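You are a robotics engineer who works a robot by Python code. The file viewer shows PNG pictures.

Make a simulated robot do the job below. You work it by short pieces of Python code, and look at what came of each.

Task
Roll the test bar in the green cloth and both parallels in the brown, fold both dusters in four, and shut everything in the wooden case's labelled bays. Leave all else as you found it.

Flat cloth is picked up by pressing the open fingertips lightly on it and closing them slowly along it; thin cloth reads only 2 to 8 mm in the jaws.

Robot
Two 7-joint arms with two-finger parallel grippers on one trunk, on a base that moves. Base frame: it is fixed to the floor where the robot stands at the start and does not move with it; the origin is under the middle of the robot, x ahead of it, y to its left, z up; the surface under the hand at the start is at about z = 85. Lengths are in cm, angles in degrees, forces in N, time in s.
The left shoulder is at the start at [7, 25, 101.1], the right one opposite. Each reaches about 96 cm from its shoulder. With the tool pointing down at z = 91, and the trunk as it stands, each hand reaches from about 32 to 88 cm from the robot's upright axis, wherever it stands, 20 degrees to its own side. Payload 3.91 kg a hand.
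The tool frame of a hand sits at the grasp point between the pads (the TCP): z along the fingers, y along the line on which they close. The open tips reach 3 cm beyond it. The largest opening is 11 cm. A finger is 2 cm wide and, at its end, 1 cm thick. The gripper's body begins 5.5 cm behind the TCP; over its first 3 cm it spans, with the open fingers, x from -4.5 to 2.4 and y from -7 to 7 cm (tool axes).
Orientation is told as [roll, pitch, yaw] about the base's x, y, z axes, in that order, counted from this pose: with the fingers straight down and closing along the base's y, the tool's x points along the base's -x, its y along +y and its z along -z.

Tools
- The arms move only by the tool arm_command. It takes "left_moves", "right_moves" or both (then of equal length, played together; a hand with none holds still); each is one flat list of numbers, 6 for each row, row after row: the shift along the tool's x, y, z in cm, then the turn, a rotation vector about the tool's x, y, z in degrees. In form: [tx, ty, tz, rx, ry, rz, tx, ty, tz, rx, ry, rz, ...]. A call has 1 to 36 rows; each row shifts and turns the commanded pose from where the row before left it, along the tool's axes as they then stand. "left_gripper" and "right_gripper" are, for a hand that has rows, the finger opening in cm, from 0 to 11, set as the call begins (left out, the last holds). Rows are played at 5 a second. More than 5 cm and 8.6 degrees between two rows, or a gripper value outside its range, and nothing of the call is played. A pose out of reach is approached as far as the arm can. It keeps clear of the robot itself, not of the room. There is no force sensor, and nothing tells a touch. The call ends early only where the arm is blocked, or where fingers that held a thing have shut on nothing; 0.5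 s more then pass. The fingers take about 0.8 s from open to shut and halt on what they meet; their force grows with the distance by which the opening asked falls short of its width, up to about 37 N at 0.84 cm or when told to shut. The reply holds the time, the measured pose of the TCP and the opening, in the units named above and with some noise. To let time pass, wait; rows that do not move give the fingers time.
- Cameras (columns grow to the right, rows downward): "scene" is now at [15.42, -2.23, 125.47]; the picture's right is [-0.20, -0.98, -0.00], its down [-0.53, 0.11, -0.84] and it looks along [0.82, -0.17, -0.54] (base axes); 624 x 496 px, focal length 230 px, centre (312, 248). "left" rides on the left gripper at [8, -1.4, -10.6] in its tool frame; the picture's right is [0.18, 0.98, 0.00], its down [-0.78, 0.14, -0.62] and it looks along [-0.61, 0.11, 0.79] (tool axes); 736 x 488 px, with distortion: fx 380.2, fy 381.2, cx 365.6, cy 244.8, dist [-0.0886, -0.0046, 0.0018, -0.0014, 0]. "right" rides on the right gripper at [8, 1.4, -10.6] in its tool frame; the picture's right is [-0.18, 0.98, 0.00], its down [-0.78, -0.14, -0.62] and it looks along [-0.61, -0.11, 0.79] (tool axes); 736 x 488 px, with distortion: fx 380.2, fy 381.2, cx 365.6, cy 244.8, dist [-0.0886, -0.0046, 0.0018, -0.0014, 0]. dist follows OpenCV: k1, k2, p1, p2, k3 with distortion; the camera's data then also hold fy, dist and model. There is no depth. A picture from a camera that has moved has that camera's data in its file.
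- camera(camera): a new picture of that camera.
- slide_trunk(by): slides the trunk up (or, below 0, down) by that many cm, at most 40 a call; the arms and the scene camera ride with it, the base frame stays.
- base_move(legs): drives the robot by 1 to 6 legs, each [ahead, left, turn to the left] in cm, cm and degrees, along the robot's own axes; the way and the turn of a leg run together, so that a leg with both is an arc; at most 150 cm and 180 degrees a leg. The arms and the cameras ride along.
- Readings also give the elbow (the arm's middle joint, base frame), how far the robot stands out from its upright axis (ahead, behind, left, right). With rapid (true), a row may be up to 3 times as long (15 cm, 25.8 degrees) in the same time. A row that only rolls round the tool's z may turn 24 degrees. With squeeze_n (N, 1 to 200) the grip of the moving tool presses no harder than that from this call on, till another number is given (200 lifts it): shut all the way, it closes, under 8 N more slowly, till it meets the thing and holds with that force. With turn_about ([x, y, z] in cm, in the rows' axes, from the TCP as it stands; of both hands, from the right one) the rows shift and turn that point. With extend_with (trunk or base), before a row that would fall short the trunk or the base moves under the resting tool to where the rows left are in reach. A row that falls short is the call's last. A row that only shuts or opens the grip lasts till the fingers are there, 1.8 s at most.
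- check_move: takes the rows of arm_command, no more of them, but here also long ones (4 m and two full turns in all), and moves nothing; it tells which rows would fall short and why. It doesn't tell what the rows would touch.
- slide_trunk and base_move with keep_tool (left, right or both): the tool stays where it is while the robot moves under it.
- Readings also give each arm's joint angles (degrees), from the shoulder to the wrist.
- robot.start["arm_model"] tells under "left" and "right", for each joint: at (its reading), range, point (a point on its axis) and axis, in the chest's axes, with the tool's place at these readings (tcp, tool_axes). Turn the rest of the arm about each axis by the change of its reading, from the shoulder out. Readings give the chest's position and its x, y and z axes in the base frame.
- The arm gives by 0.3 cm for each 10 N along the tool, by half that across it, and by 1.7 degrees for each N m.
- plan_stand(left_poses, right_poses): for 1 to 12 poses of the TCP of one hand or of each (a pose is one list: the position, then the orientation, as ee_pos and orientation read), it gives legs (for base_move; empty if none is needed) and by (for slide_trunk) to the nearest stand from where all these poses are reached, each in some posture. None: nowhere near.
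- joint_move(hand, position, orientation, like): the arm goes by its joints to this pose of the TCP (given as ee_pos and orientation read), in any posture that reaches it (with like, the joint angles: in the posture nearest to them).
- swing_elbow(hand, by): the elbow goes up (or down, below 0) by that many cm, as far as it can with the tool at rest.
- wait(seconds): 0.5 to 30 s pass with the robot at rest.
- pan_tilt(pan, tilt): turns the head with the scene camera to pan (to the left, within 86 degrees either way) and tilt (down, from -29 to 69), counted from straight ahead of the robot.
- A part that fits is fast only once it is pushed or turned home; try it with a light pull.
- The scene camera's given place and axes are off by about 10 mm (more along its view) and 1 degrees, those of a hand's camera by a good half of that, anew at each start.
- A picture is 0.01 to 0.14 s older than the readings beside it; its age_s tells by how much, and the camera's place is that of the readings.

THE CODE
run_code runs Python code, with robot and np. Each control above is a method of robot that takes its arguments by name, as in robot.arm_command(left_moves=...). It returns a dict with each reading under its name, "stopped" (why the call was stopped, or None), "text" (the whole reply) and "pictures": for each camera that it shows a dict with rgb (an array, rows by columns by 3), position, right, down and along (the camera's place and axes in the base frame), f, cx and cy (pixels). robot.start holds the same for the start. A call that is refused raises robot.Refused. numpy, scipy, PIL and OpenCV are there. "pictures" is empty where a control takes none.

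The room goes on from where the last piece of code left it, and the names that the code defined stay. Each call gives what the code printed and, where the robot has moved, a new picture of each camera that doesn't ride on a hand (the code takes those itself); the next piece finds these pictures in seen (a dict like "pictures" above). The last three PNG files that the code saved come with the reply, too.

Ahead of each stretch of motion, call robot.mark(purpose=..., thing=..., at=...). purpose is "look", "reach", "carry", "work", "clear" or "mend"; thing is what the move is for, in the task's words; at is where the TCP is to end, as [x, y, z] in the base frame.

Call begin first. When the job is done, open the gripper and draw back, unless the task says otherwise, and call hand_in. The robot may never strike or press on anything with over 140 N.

Request:
begin()

```text
The code runs in /workdir/runs/start0.
time: 0.0
left_ee_pos: [50.21, 1.49, 115.29]
left_orientation: [-0.3, 0.0, -0.2]
left_width: 11.0
left_joint angles: [114.8, 15.8, -71.5, 86.2, -65.6, 114.7, -100.4]
left_elbow: [42.1, 34.12, 118.09]
right_ee_pos: [45.52, -35.28, 114.78]
right_orientation: [0.1, 0.0, 0.3]
right_width: 11.0
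right_joint angles: [138.0, 59.8, -99.4, 102.6, -58.1, 115.4, -132.1]
right_elbow: [21.81, -58.61, 117.11]
trunk travel left (down, up): [-44.6, 49.4]
robot x, y, heading: [-0.4, -0.02, 0.3]
stands out: [55.0, 29.0, 42.0, 67.0]
chest position: [0.37, -0.12, 101.13]
chest axes: [[1.0, 0.0, -0.0035], [0.0, 1.0, 0.0013], [0.0035, -0.0013, 1.0]]
head pan, tilt: [-11.8, 32.8]
at 0 s; pictures: scene
```

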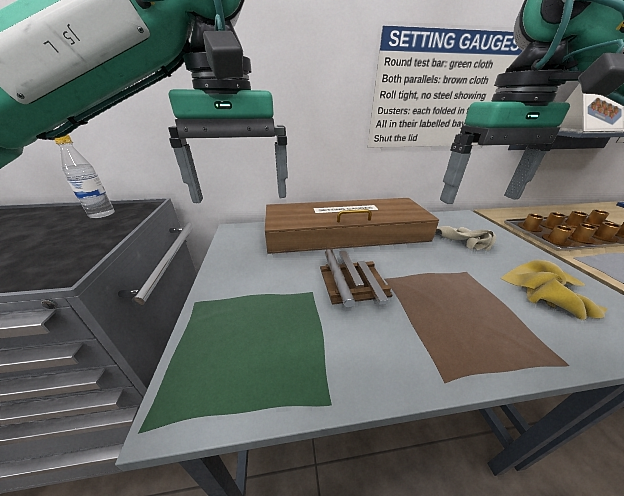

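```python
from PIL import Image
import cv2, json
print({k:v for k,v in robot.start.items() if k not in('pictures',)})
P={}
for c in ['scene','left','right']:
    r=robot.camera(camera=c)
    p=r['pictures'][c]; P[c]=p
    print(c,{k:v for k,v in p.items() if k!='rgb'})
    im=Image.fromarray(p['rgb'])
    if c=='scene': im=im.resize((im.width*2,im.height*2),Image.LANCZOS)
    im.save(f'{c}0.png')
```

```text
{'stopped': None, 'text': 'time: 0.0\nleft_ee_pos: [50.21, 1.49, 115.29]\nleft_orientation: [-0.3, 0.0, -0.2]\nleft_width: 11.0\nleft_joint angles: [114.8, 15.8, -71.5, 86.2, -65.6, 114.7, -100.4]\nleft_elbow: [42.1, 34.12, 118.09]\nright_ee_pos: [45.52, -35.28, 114.78]\nright_orientation: [0.1, 0.0, 0.3]\nright_width: 11.0\nright_joint angles: [138.0, 59.8, -99.4, 102.6, -58.1, 115.4, -132.1]\nright_elbow: [21.81, -58.61, 117.11]\ntrunk travel left (down, up): [-44.6, 49.4]\nrobot x, y, heading: [-0.4, -0.02, 0.3]\nstands out: [55.0, 29.0, 42.0, 67.0]\nchest position: [0.37, -0.12, 101.13]\nchest axes: [[1.0, 0.0, -0.0035], [0.0, 1.0, 0.0013], [0.0035, -0.0013, 1.0]]\nhead pan, tilt: [-11.8, 32.8]', 'time': 0.0, 'left_ee_pos': [50.21, 1.49, 115.29], 'left_orientation': [-0.3, 0.0, -0.2], 'left_width': 11.0, 'left_joint angles': [114.8, 15.8, -71.5, 86.2, -65.6, 114.7, -100.4], 'left_elbow': [42.1, 34.12, 118.09], 'right_ee_pos': [45.52, -35.28, 114.78], 'right_orientation': [0.1, 0.0, 0.3], 'right_width': 11.0, 'right_joint angles': [138.0, 59.8, -99.4, 102.6, -58.1, 115.4, -132.1], 'right_elbow': [21.81, -58.61, 117.11], 'trunk travel left (down, up)': [-44.6, 49.4], 'robot x, y, heading': [-0.4, -0.02, 0.3], 'stands out': [55.0, 29.0, 42.0, 67.0], 'chest position': [0.37, -0.12, 101.13], 'chest axes': [[1.0, 0.0, -0.0035], [0.0, 1.0, 0.0013], [0.0035, -0.0013, 1.0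]], 'head pan, tilt': [-11.8, 32.8], 'arm_model': {'left': {'at': [114.81, 15.82, -71.46, 86.2, -65.56, 114.68, -100.38], 'range': [[-66.0, 170.0], [-23.0, 147.0], [-147.0, 147.0], [2.0, 144.0], [-164.0, 164.0], [-115.0, 115.0], [-172.0, 172.0]], 'point': [[6.64, 17.57, 0.03], [6.64, 25.13, 0.02], [17.11, 28.41, 4.9], [41.72, 34.23, 17.08], [45.31, 24.34, 22.87], [49.27, 1.91, 33.56], [49.3, 1.87, 28.06]], 'axis': [[0.0, -1.0, 0.0013], [-0.4229, 0.0012, 0.9062], [-0.8719, -0.2732, -0.4065], [0.4795, -0.307, -0.8221], [-0.1573, 0.8915, -0.4247], [0.9844, 0.1761, 0.005], [-0.0064, 0.0069, 1.0]], 'slides': [False, False, False, False, False, False, False], 'tcp': [49.39, 1.78, 14.56], 'tool_axes': [[-1.0, 0.0041, -0.0064], [0.0041, 1.0, -0.0069], [0.0064, -0.0069, -1.0]]}, 'right': {'at': [137.99, 59.83, -99.38, 102.65, -58.1, 115.35, -132.14], 'range': [[-66.0, 170.0], [-23.0, 147.0], [-147.0, 147.0], [2.0, 144.0], [-164.0, 164.0], [-115.0, 115.0], [-172.0, 172.0]], 'point': [[6.64, -17.31, 0.08], [6.64, -24.87, 0.09], [10.67, -35.24, 4.6], [21.43, -58.44, 16.17], [29.49, -51.93, 22.24], [44.58, -34.98, 33.1], [44.62, -34.99, 27.6]], 'axis': [[0.0, -1.0, 0.0013], [0.7453, -0.0009, -0.6667], [0.3351, -0.864, 0.3757], [-0.6415, 0.0829, 0.7627], [0.6, 0.6737, 0.4314], [-0.7449, 0.6672, -0.006], [0.0069, -0.0013, -1.0]], 'slides': [False, False, False, False, False, False, False], 'tcp': [44.71, -35.01, 14.1], 'tool_axes': [[-1.0, -0.0051, -0.0069], [-0.0051, 1.0, -0.0013], [0.0069, -0.0013, -1.0]]}}}
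scene {'position': array([ 15.42,  -2.23, 125.47]), 'right': array([-2.037e-01, -9.790e-01, -5.000e-04]), 'down': array([-0.5331,  0.1113, -0.8387]), 'along': array([ 0.8212, -0.1705, -0.5446]), 'f': 229.8, 'cx': 312.0, 'cy': 248.0, 'age_s': 0.116}
left {'position': array([4.2130e+01, 1.0000e-01, 1.2598e+02]), 'right': array([-0.1746,  0.9846, -0.0043]), 'down': array([0.7754, 0.1402, 0.6158]), 'along': array([ 0.6069,  0.1042, -0.788 ]), 'f': 380.2, 'cx': 365.6, 'cy': 244.8, 'fy': 381.2, 'dist': array([-0.0886, -0.0046,  0.0018, -0.0014,  0.    ]), 'model': 'radial', 'age_s': 0.118}
right {'position': array([ 37.49, -33.96, 125.46]), 'right': array([0.1728, 0.985 , 0.002 ]), 'down': array([ 0.7752, -0.1372,  0.6166]), 'along': array([ 0.6077, -0.105 , -0.7872]), 'f': 380.2, 'cx': 365.6, 'cy': 244.8, 'fy': 381.2, 'dist': array([-0.0886, -0.0046,  0.0018, -0.0014,  0.    ]), 'model': 'radial', 'age_s': 0.126}
at 0 s; pictures: scene0.png, left0.png, right0.png
```

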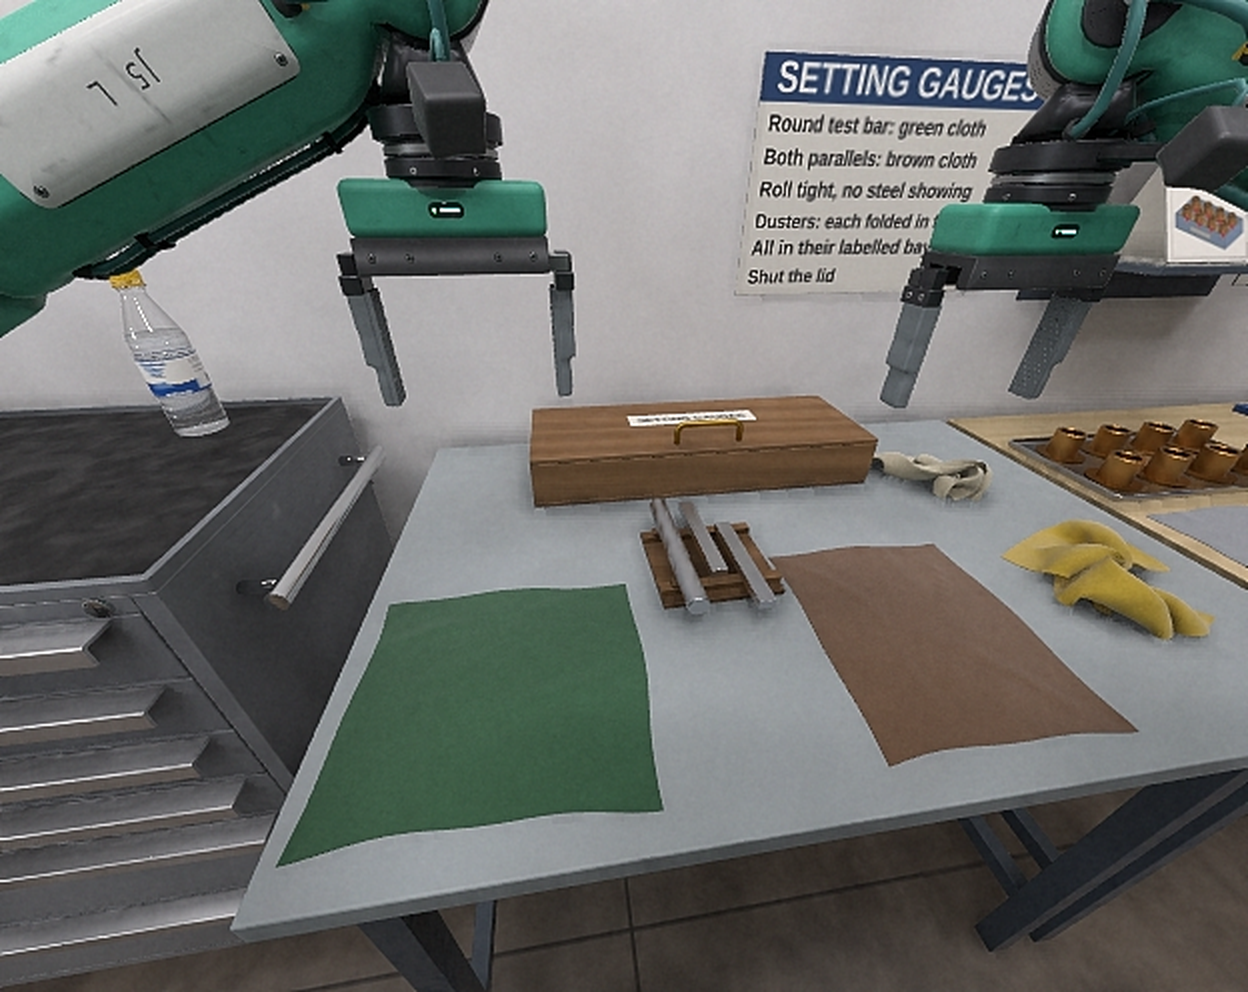

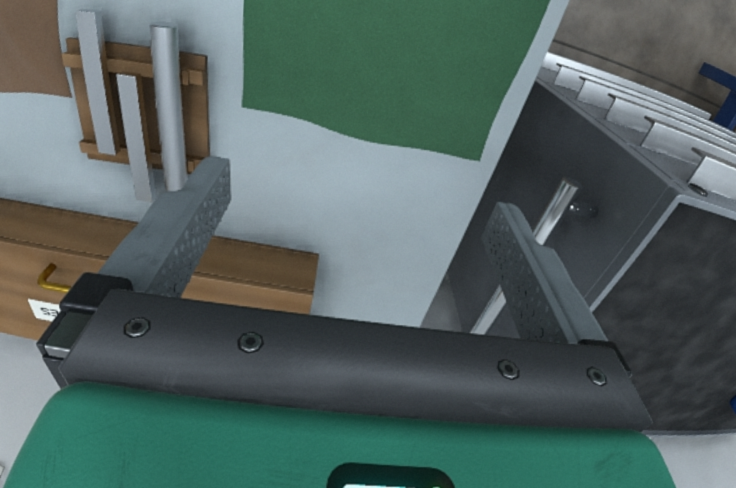

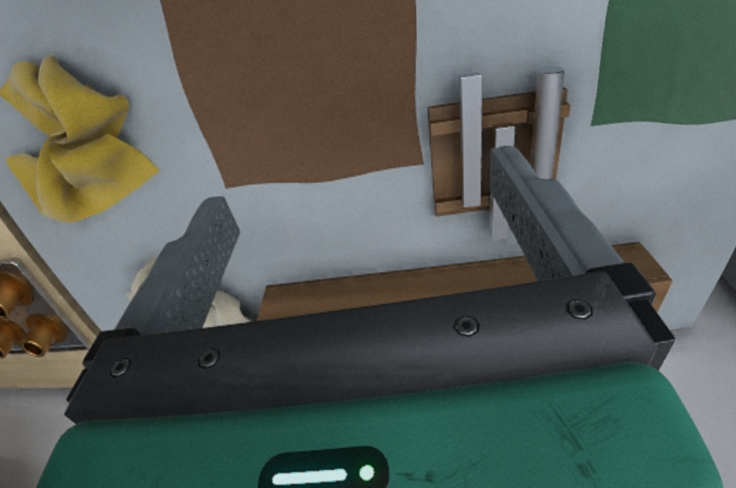

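```python
from scipy.spatial.transform import Rotation as Rot
def proj(p,X):
    X=np.asarray(X,float); d=X-p['position']
    x=d@p['right']; y=d@p['down']; z=d@p['along']
    x=x/z; y=y/z
    if 'dist' in p:
        k1,k2,p1,p2,k3=p['dist']; r2=x*x+y*y
        c=1+k1*r2+k2*r2*r2+k3*r2**3
        x,y=x*c+2*p1*x*y+p2*(r2+2*x*x), y*c+p1*(r2+2*y*y)+2*p2*x*y
        bad=(r2>2.5)|(z<=0)
    else: bad=(z<=0)
    u=p['cx']+p['f']*x; v=p['cy']+p.get('fy',p['f'])*y
    u=np.where(bad,-1e4,u); v=np.where(bad,-1e4,v)
    return np.stack([u,v],-1)
def ray(p,u,v):
    if 'dist' in p:
        K=np.array([[p['f'],0,p['cx']],[0,p['fy'],p['cy']],[0,0,1.]])
        x,y=cv2.undistortPointsIter(np.array([[[u,v]]],float),K,np.array(p['dist'],float),None,None,(3,50,1e-9))[0,0]
    else: x=(u-p['cx'])/p['f']; y=(v-p['cy'])/p['f']
    d=p['along']+x*p['right']+y*p['down']; return d/np.linalg.norm(d)
def hit(p,u,v,z=85.):
    d=ray(p,u,v); return p['position']+d*(z-p['position'][2])/d[2]
def tri(*obs):
    A=np.zeros((3,3));b=np.zeros(3)
    for p,u,v in obs:
        d=ray(p,u,v);M=np.eye(3)-np.outer(d,d);A+=M;b+=M@p['position']
    X=np.linalg.solve(A,b)
    res=[np.linalg.norm(np.cross(ray(p,u,v),X-p['position'])) for p,u,v in obs]
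    return X.round(2),np.round(res,2)
def ortho(p,xr=(20,105),yr=(-95,35),z=85.,s=10,grid=True,step=5):
    xs=np.arange(xr[1],xr[0],-1/s); ys=np.arange(yr[1],yr[0],-1/s)
    Y,X=np.meshgrid(ys,xs); W=np.stack([X,Y,np.full_like(X,z)],-1)
    uv=proj(p,W).astype(np.float32)
    im=cv2.remap(np.ascontiguousarray(p['rgb']),uv[...,0],uv[...,1],cv2.INTER_CUBIC)
    if grid:
        ov=im.copy()
        for x in range(int(np.ceil(xr[0]/step)*step),int(xr[1])+1,step):
            r=int(round((xr[1]-x)*s)); cv2.line(ov,(0,r),(im.shape[1],r),(255,255,255),1)
        for y in range(int(np.ceil(yr[0]/step)*step),int(yr[1])+1,step):
            c=int(round((yr[1]-y)*s)); cv2.line(ov,(c,0),(c,im.shape[0]),(255,255,255),1)
        im=cv2.addWeighted(ov,0.25,im,0.75,0)
        for x in range(int(np.ceil(xr[0]/step)*step),int(xr[1])+1,step):
            r=int(round((xr[1]-x)*s)); cv2.putText(im,str(x),(2,r+4),0,0.4,(255,0,0),1)
        for y in range(int(np.ceil(yr[0]/step)*step),int(yr[1])+1,step):
            c=int(round((yr[1]-y)*s)); cv2.putText(im,str(y),(c-12,12),0,0.4,(255,0,0),1)
    return im
def save(im,n,s=1):
    im=Image.fromarray(np.ascontiguousarray(im))
    if s!=1: im=im.resize((int(im.width*s),int(im.height*s)),Image.LANCZOS)
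    im.save(n)
def cam(c):
    return robot.camera(camera=c)['pictures'][c]
def crop(p,u0,v0,u1,v1,n,s=4):
    save(p['rgb'][v0:v1,u0:u1],n,s)
S0=P['scene'];L0=P['left'];R0=P['right']
robot.mark(purpose='look',thing='dusters',at=[45.5,-35.3,114.8])
r=robot.pan_tilt(pan=-42,tilt=36)
S1=cam('scene')
save(S1['rgb'],'a.png',2)
save(ortho(S0),'b.png'); save(ortho(S1),'c.png')
```

```text
at 1 s; pictures: scene, a.png, b.png, c.png
```

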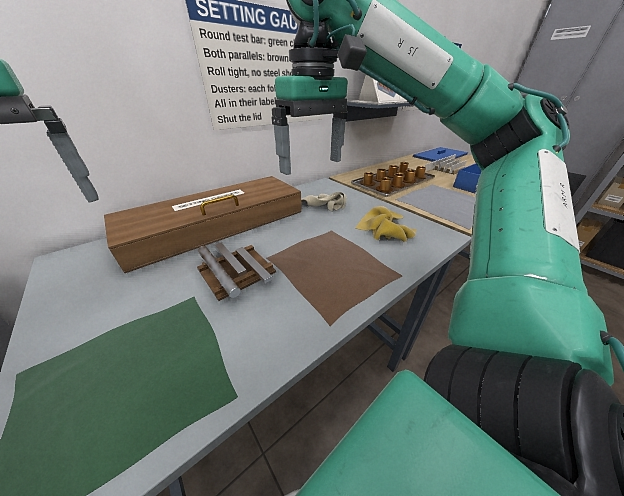

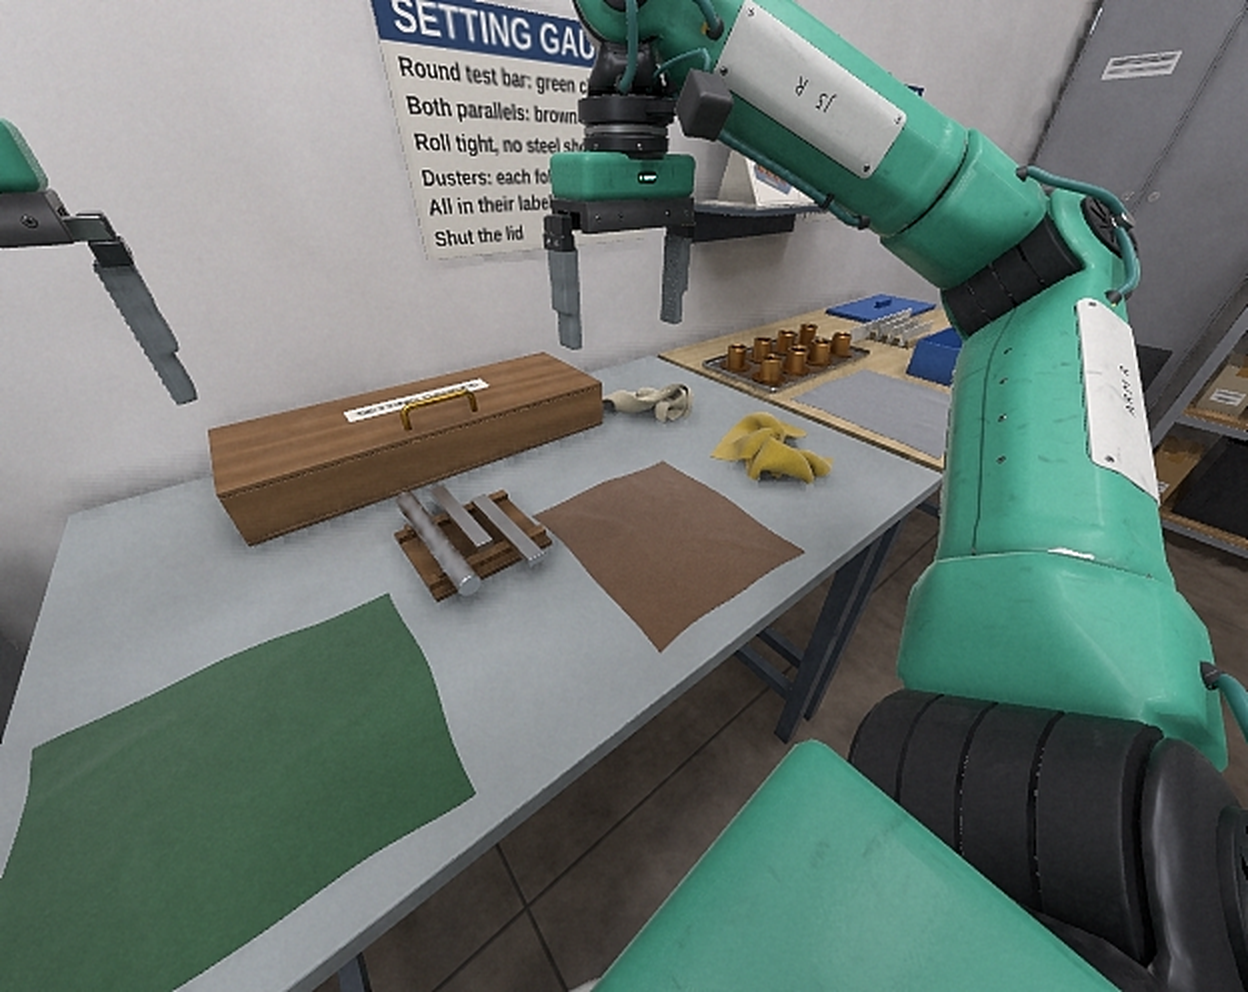

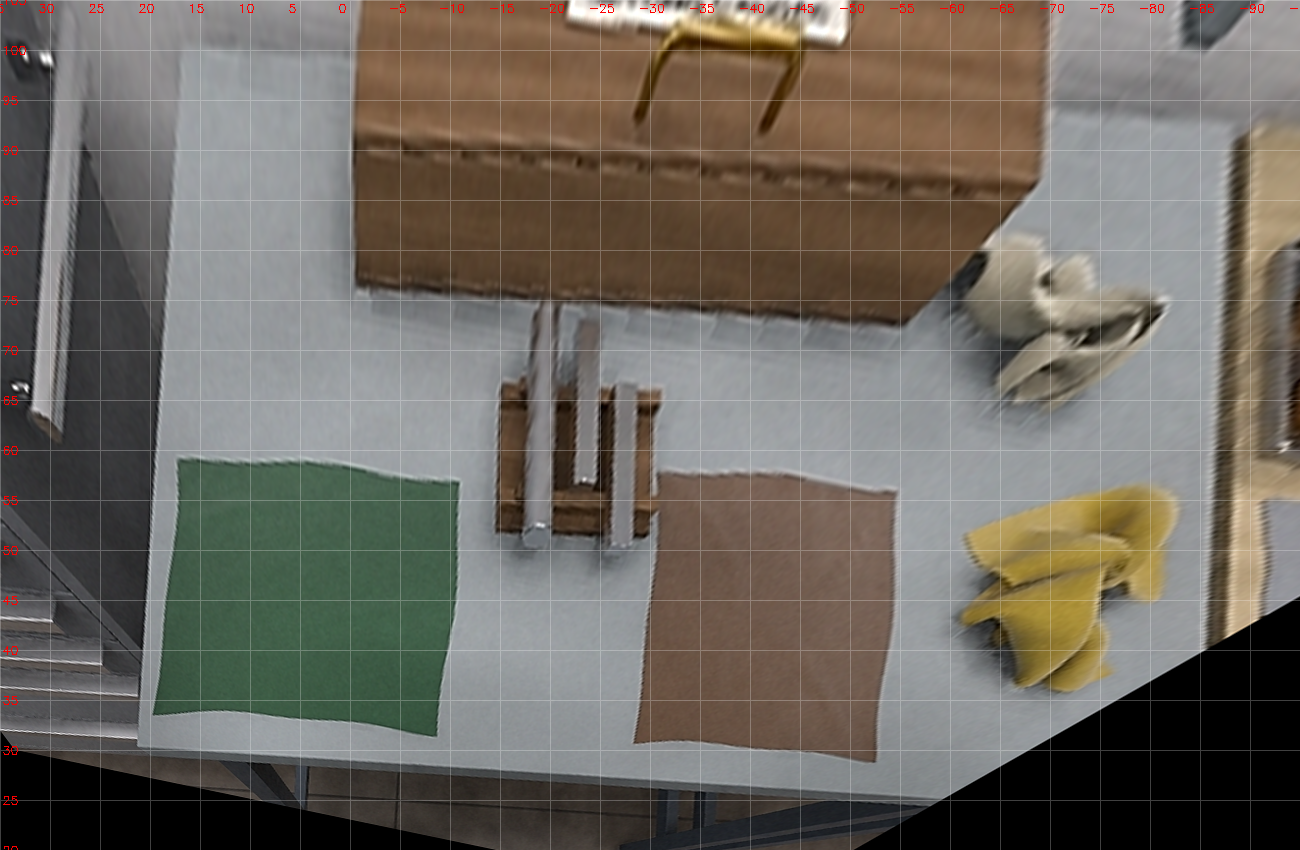

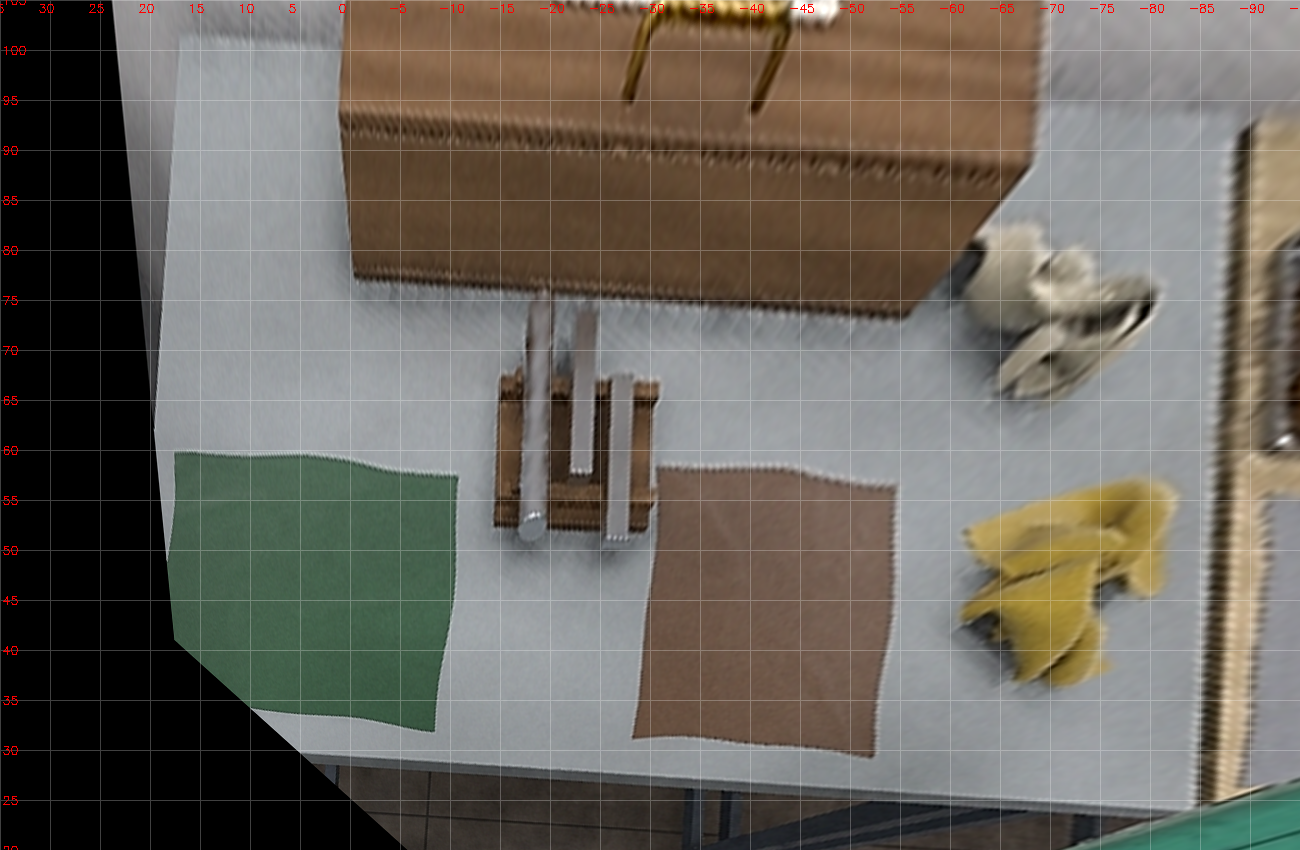

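```python
save(ortho(L0),'a.png'); save(ortho(R0),'b.png')
a=S0['rgb'][190:330,420:624]; b=S1['rgb'][170:270,280:430]
save(np.vstack([np.array(Image.fromarray(a).resize((1224,840),Image.LANCZOS)),np.array(Image.fromarray(b).resize((1224,816),Image.LANCZOS))]),'c.png')
```

```text
at 1 s; pictures: a.png, b.png, c.png
```

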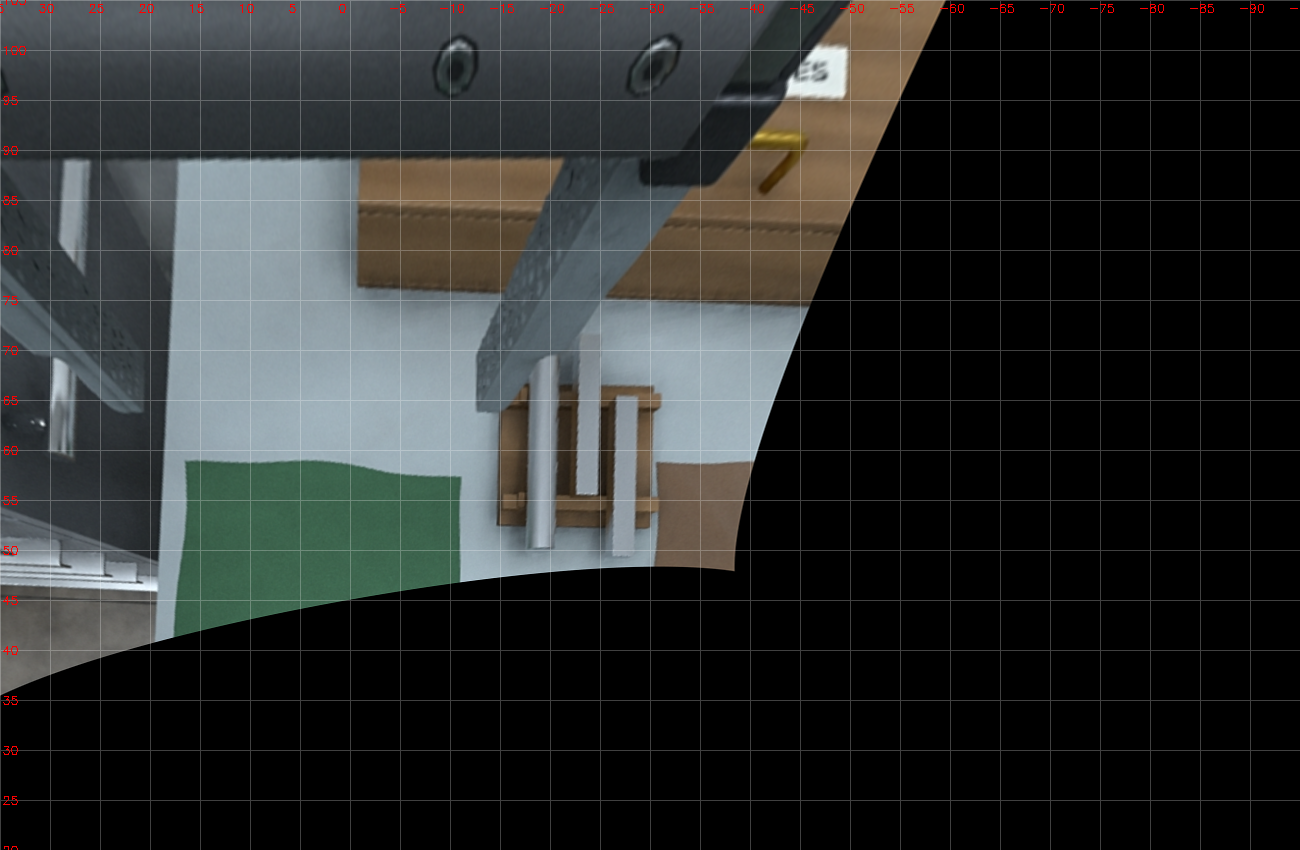

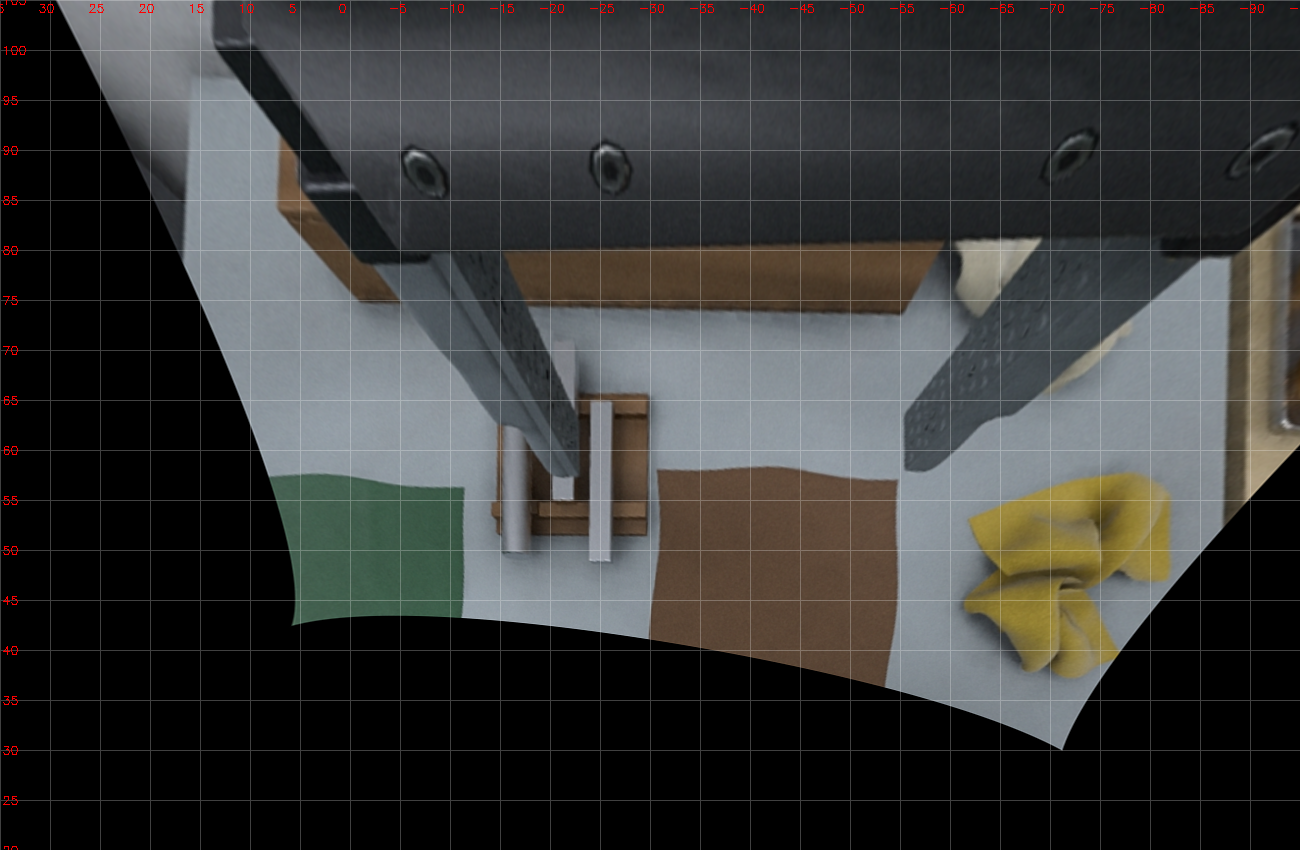

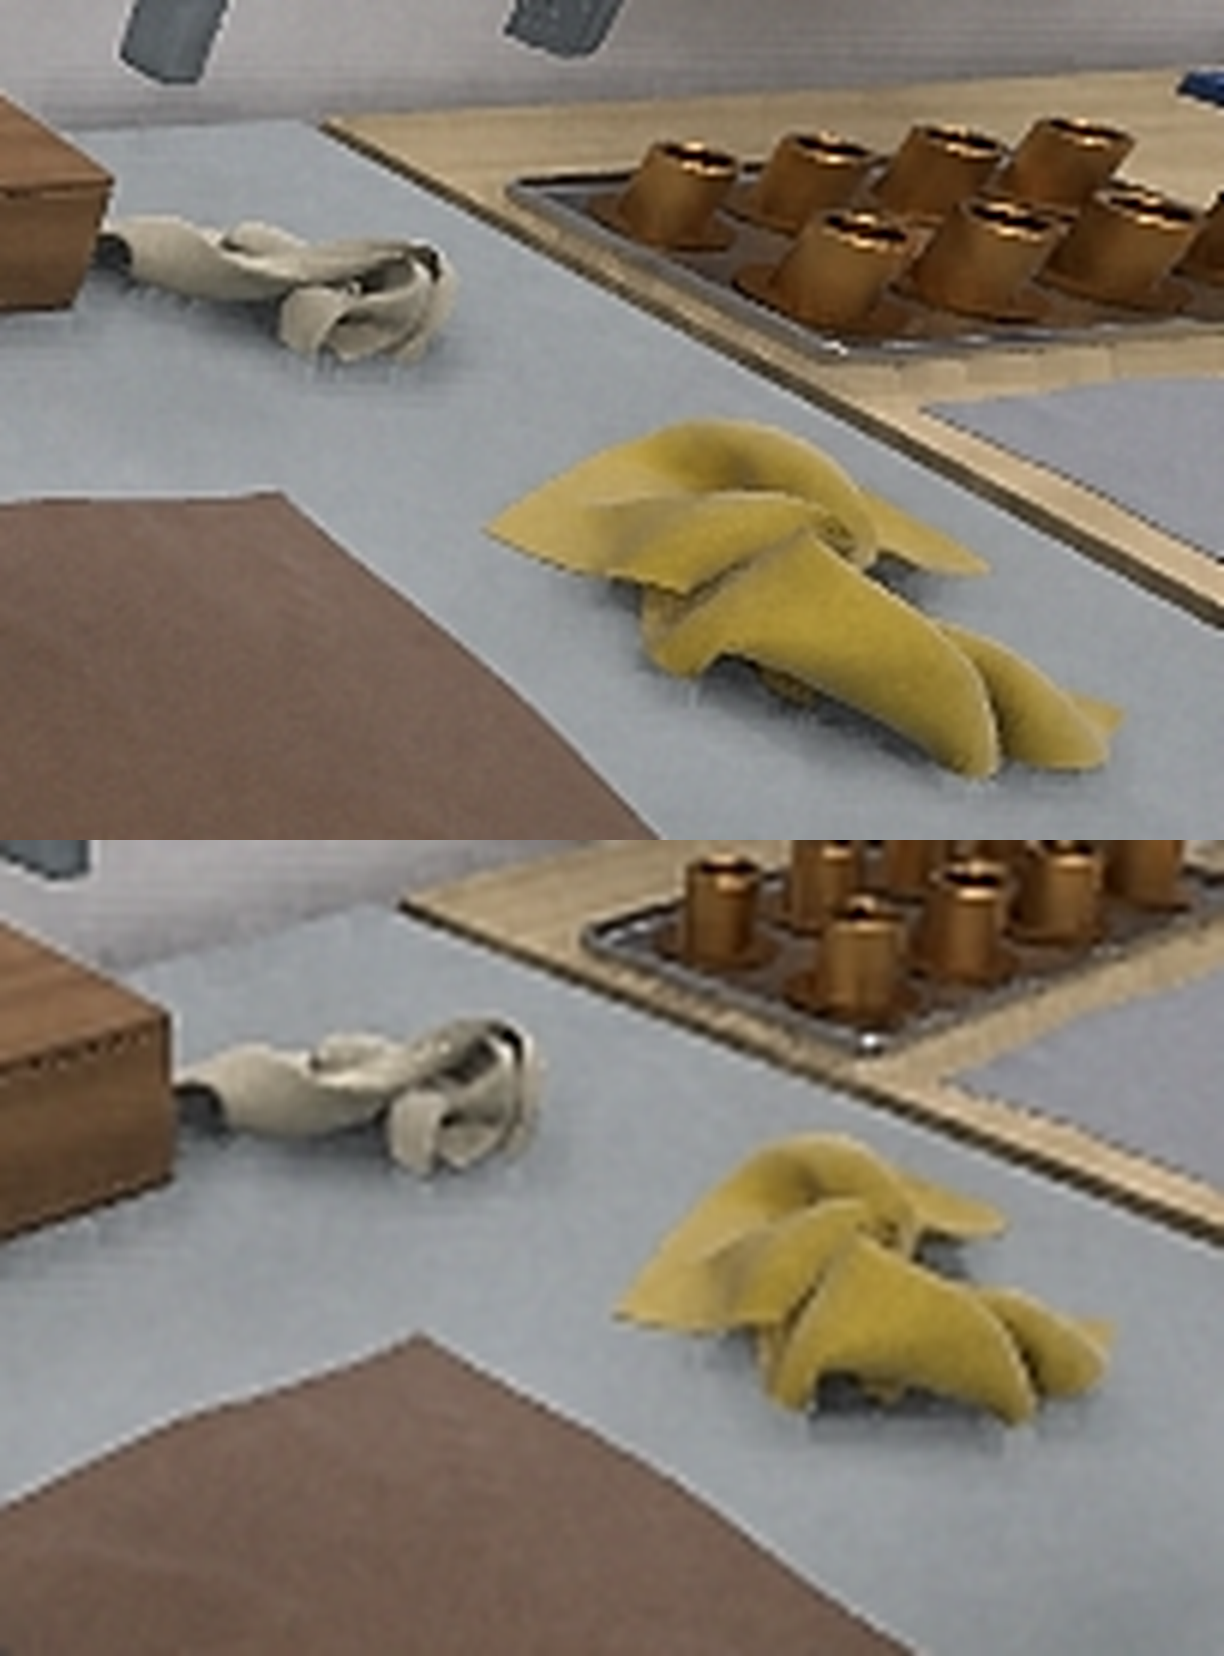

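```python
def zoom(p,u0,v0,u1,v1,s=6,step=10):
    im=np.array(Image.fromarray(p['rgb'][v0:v1,u0:u1]).resize(((u1-u0)*s,(v1-v0)*s),Image.BICUBIC))
    for u in range(int(np.ceil(u0/step))*step,u1,step):
        c=int((u-u0+0.5)*s); cv2.line(im,(c,0),(c,8),(255,0,0),1); cv2.putText(im,str(u),(c-12,20),0,0.4,(255,0,0),1)
    for v in range(int(np.ceil(v0/step))*step,v1,step):
        c=int((v-v0+0.5)*s); cv2.line(im,(0,c),(8,c),(255,0,0),1); cv2.putText(im,str(v),(10,c+4),0,0.4,(255,0,0),1)
    return im
save(zoom(S0,255,185,455,320,7),'a.png')
save(zoom(L0,0,0,340,340,4,20),'b.png')
save(zoom(R0,400,50,700,330,4,20),'c.png')
```

```text
at 1 s; pictures: a.png, b.png, c.png
```

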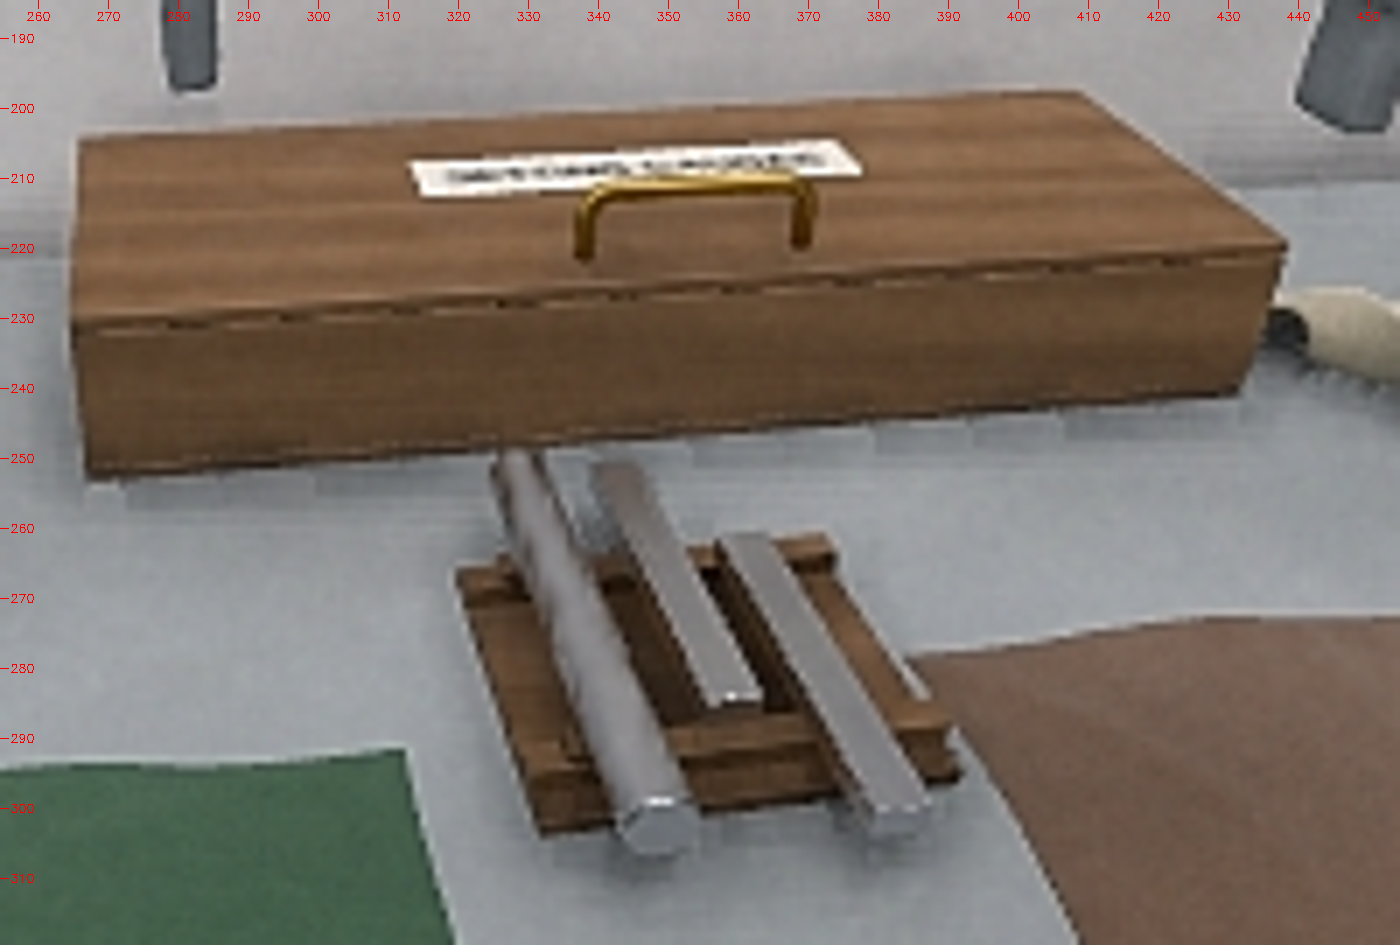

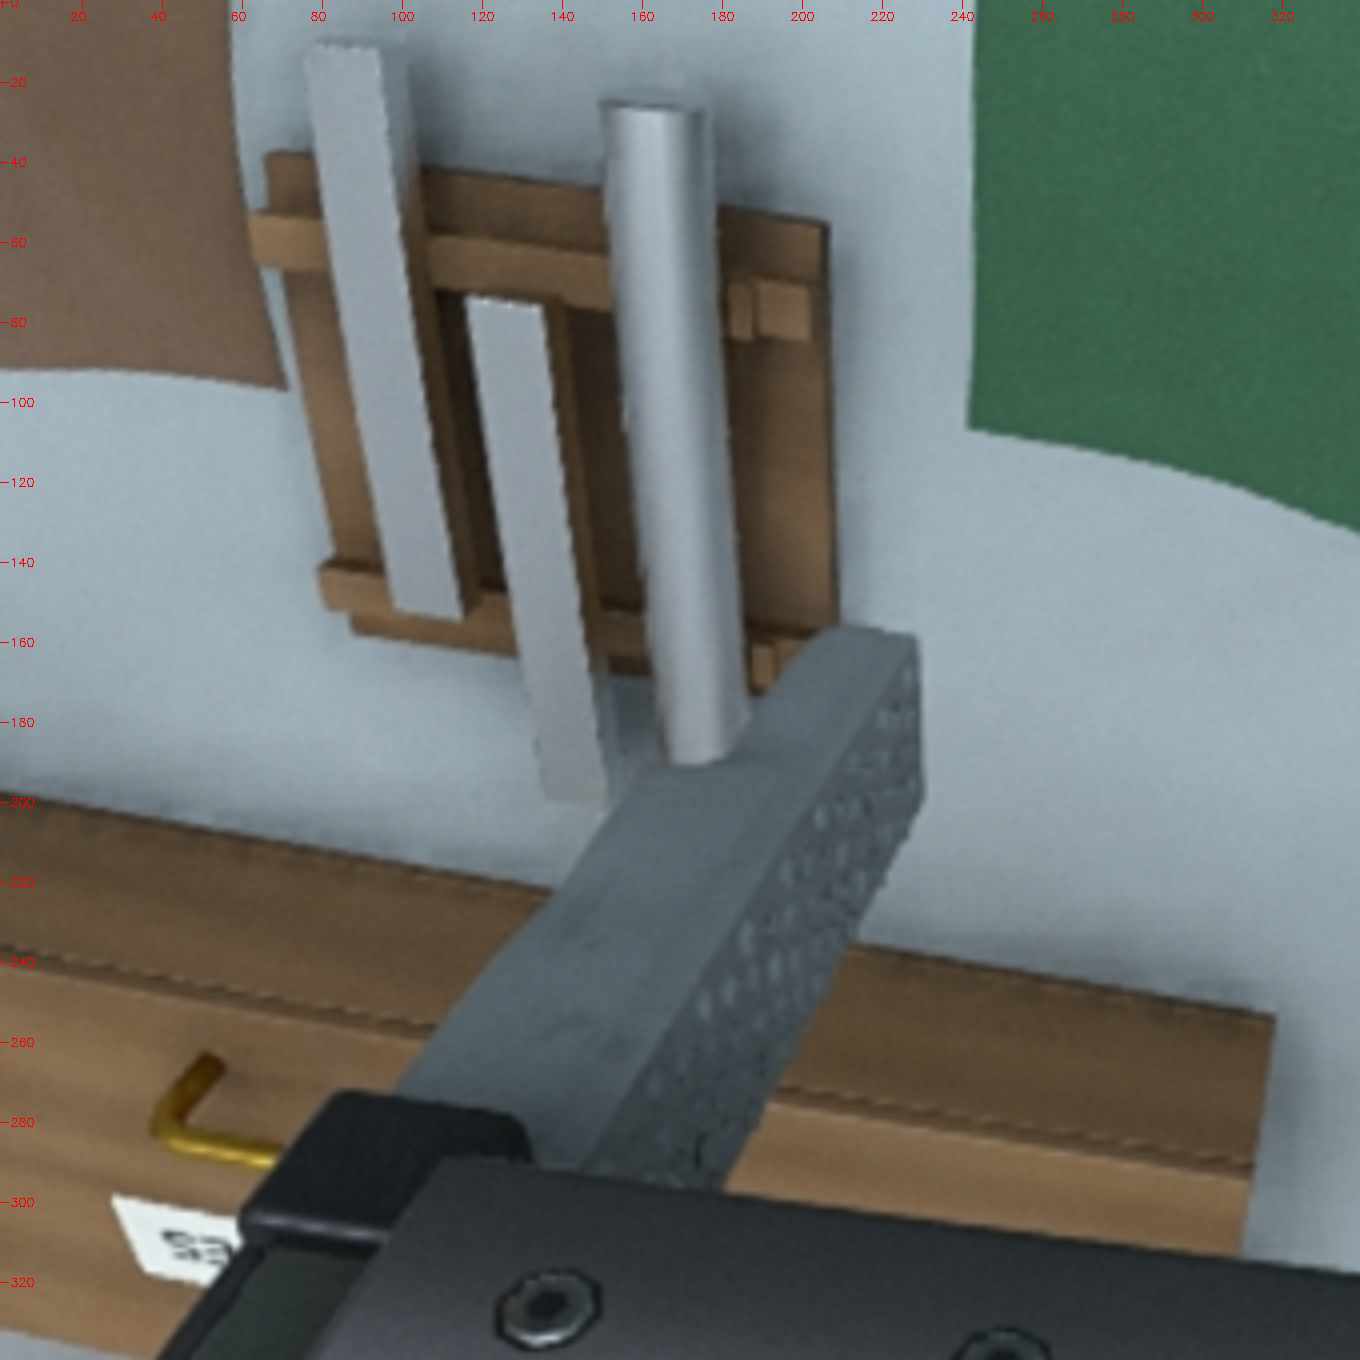

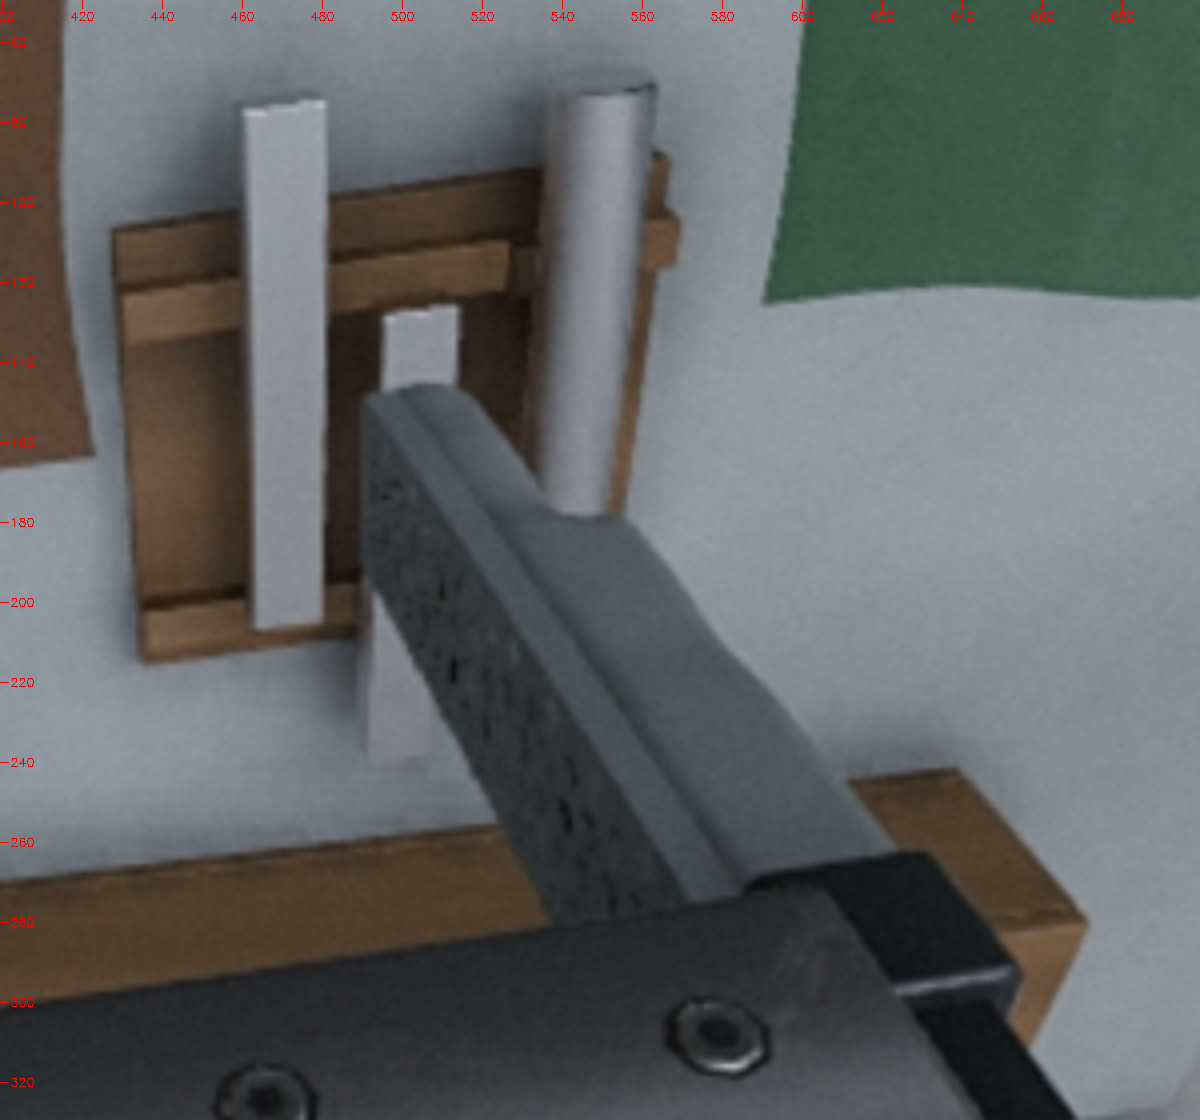

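```python
from scipy.optimize import least_squares
def corr(p,e):
    q=dict(p); Rc=np.stack([p['right'],p['down'],p['along']],1)
    U,_,Vt=np.linalg.svd(Rc); Rc=U@Vt
    q['position']=p['position']+Rc@e[:3]; R2=Rc@Rot.from_rotvec(np.radians(e[3:])).as_matrix()
    q['right'],q['down'],q['along']=R2.T; return q
def subc(p,u,v,w=4):
    g=cv2.cvtColor(p['rgb'],cv2.COLOR_RGB2GRAY); c=np.array([[[u,v]]],np.float32)
    cv2.cornerSubPix(g,c,(w,w),(-1,-1),(3,30,0.01)); return c[0,0]
R0_=np.diag([-1.,1,-1])
def ori2R(o): return Rot.from_euler('xyz',o,degrees=True).as_matrix()@R0_
def R2ori(R): return Rot.from_matrix(R@R0_.T).as_euler('xyz',degrees=True)
st=robot.start
def fingers_overlay(p,pos,ori,w,im=None,s=1,off=(0,0)):
    R=ori2R(ori)
    if im is None: im=p['rgb'].copy()
    for sg in(1,-1):
        pts=np.array([[1,sg*w/2,3],[-1,sg*w/2,3],[-1,sg*(w/2+1),3],[1,sg*(w/2+1),3],[1,sg*w/2,3],[1,sg*w/2,-4]])
        uv=(proj(p,pos+pts@R.T)-off+0.5)*s
        cv2.polylines(im,[uv.astype(np.int32)],False,(255,0,0),1)
    return im
ims=[]
for p,h,boxes in((L0,'left',[(170,130,270,230),(460,180,560,280)]),(R0,'right',[(170,170,270,270),(460,120,560,220)])):
    row=[]
    for b in boxes:
        row.append(fingers_overlay(p,np.array(st[h+'_ee_pos']),st[h+'_orientation'],11,zoom(p,*b,6),6,b[:2]))
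    ims.append(np.hstack(row))
save(np.vstack(ims),'a.png')
im=zoom(S0,160,110,560,220,3,20)
for h in('left','right'): fingers_overlay(S0,np.array(st[h+'_ee_pos']),st[h+'_orientation'],11,im,3,(160,110))
save(im,'b.png')
for p,pts in((S0,[(312.5,291.5),(466.5,272),(194.5,302),(331,405),(139,433),(445,383),(568,365.5)]),(S1,[(194,297),(331.5,231),(16.5,373.5),(237,397.5),(330,326),(402,275.5)]),(L0,[(241.5,106.5),(480,160),(71,97)]),(R0,[(590.5,125),(226,188),(423,163.5)])):
    print([subc(p,*q).round(1).tolist() for q in pts])
```

```text
[[312.0, 291.3999938964844], [466.1000061035156, 271.29998779296875], [194.39999389648438, 301.79998779296875], [331.3999938964844, 404.6000061035156], [137.1999969482422, 433.29998779296875], [444.5, 383.1000061035156], [569.2000122070312, 365.3999938964844]]
[[193.5, 295.70001220703125], [330.8999938964844, 229.60000610351562], [15.5, 374.3999938964844], [237.6999969482422, 396.3999938964844], [329.6000061035156, 326.20001220703125], [402.29998779296875, 275.6000061035156]]
[[241.39999389648438, 106.69999694824219], [479.29998779296875, 160.6999969482422], [73.5999984741211, 97.0]]
[[590.2999877929688, 125.9000015258789], [225.39999389648438, 188.3000030517578], [423.5, 163.89999389648438]]
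at 1 s; pictures: a.png, b.png
```

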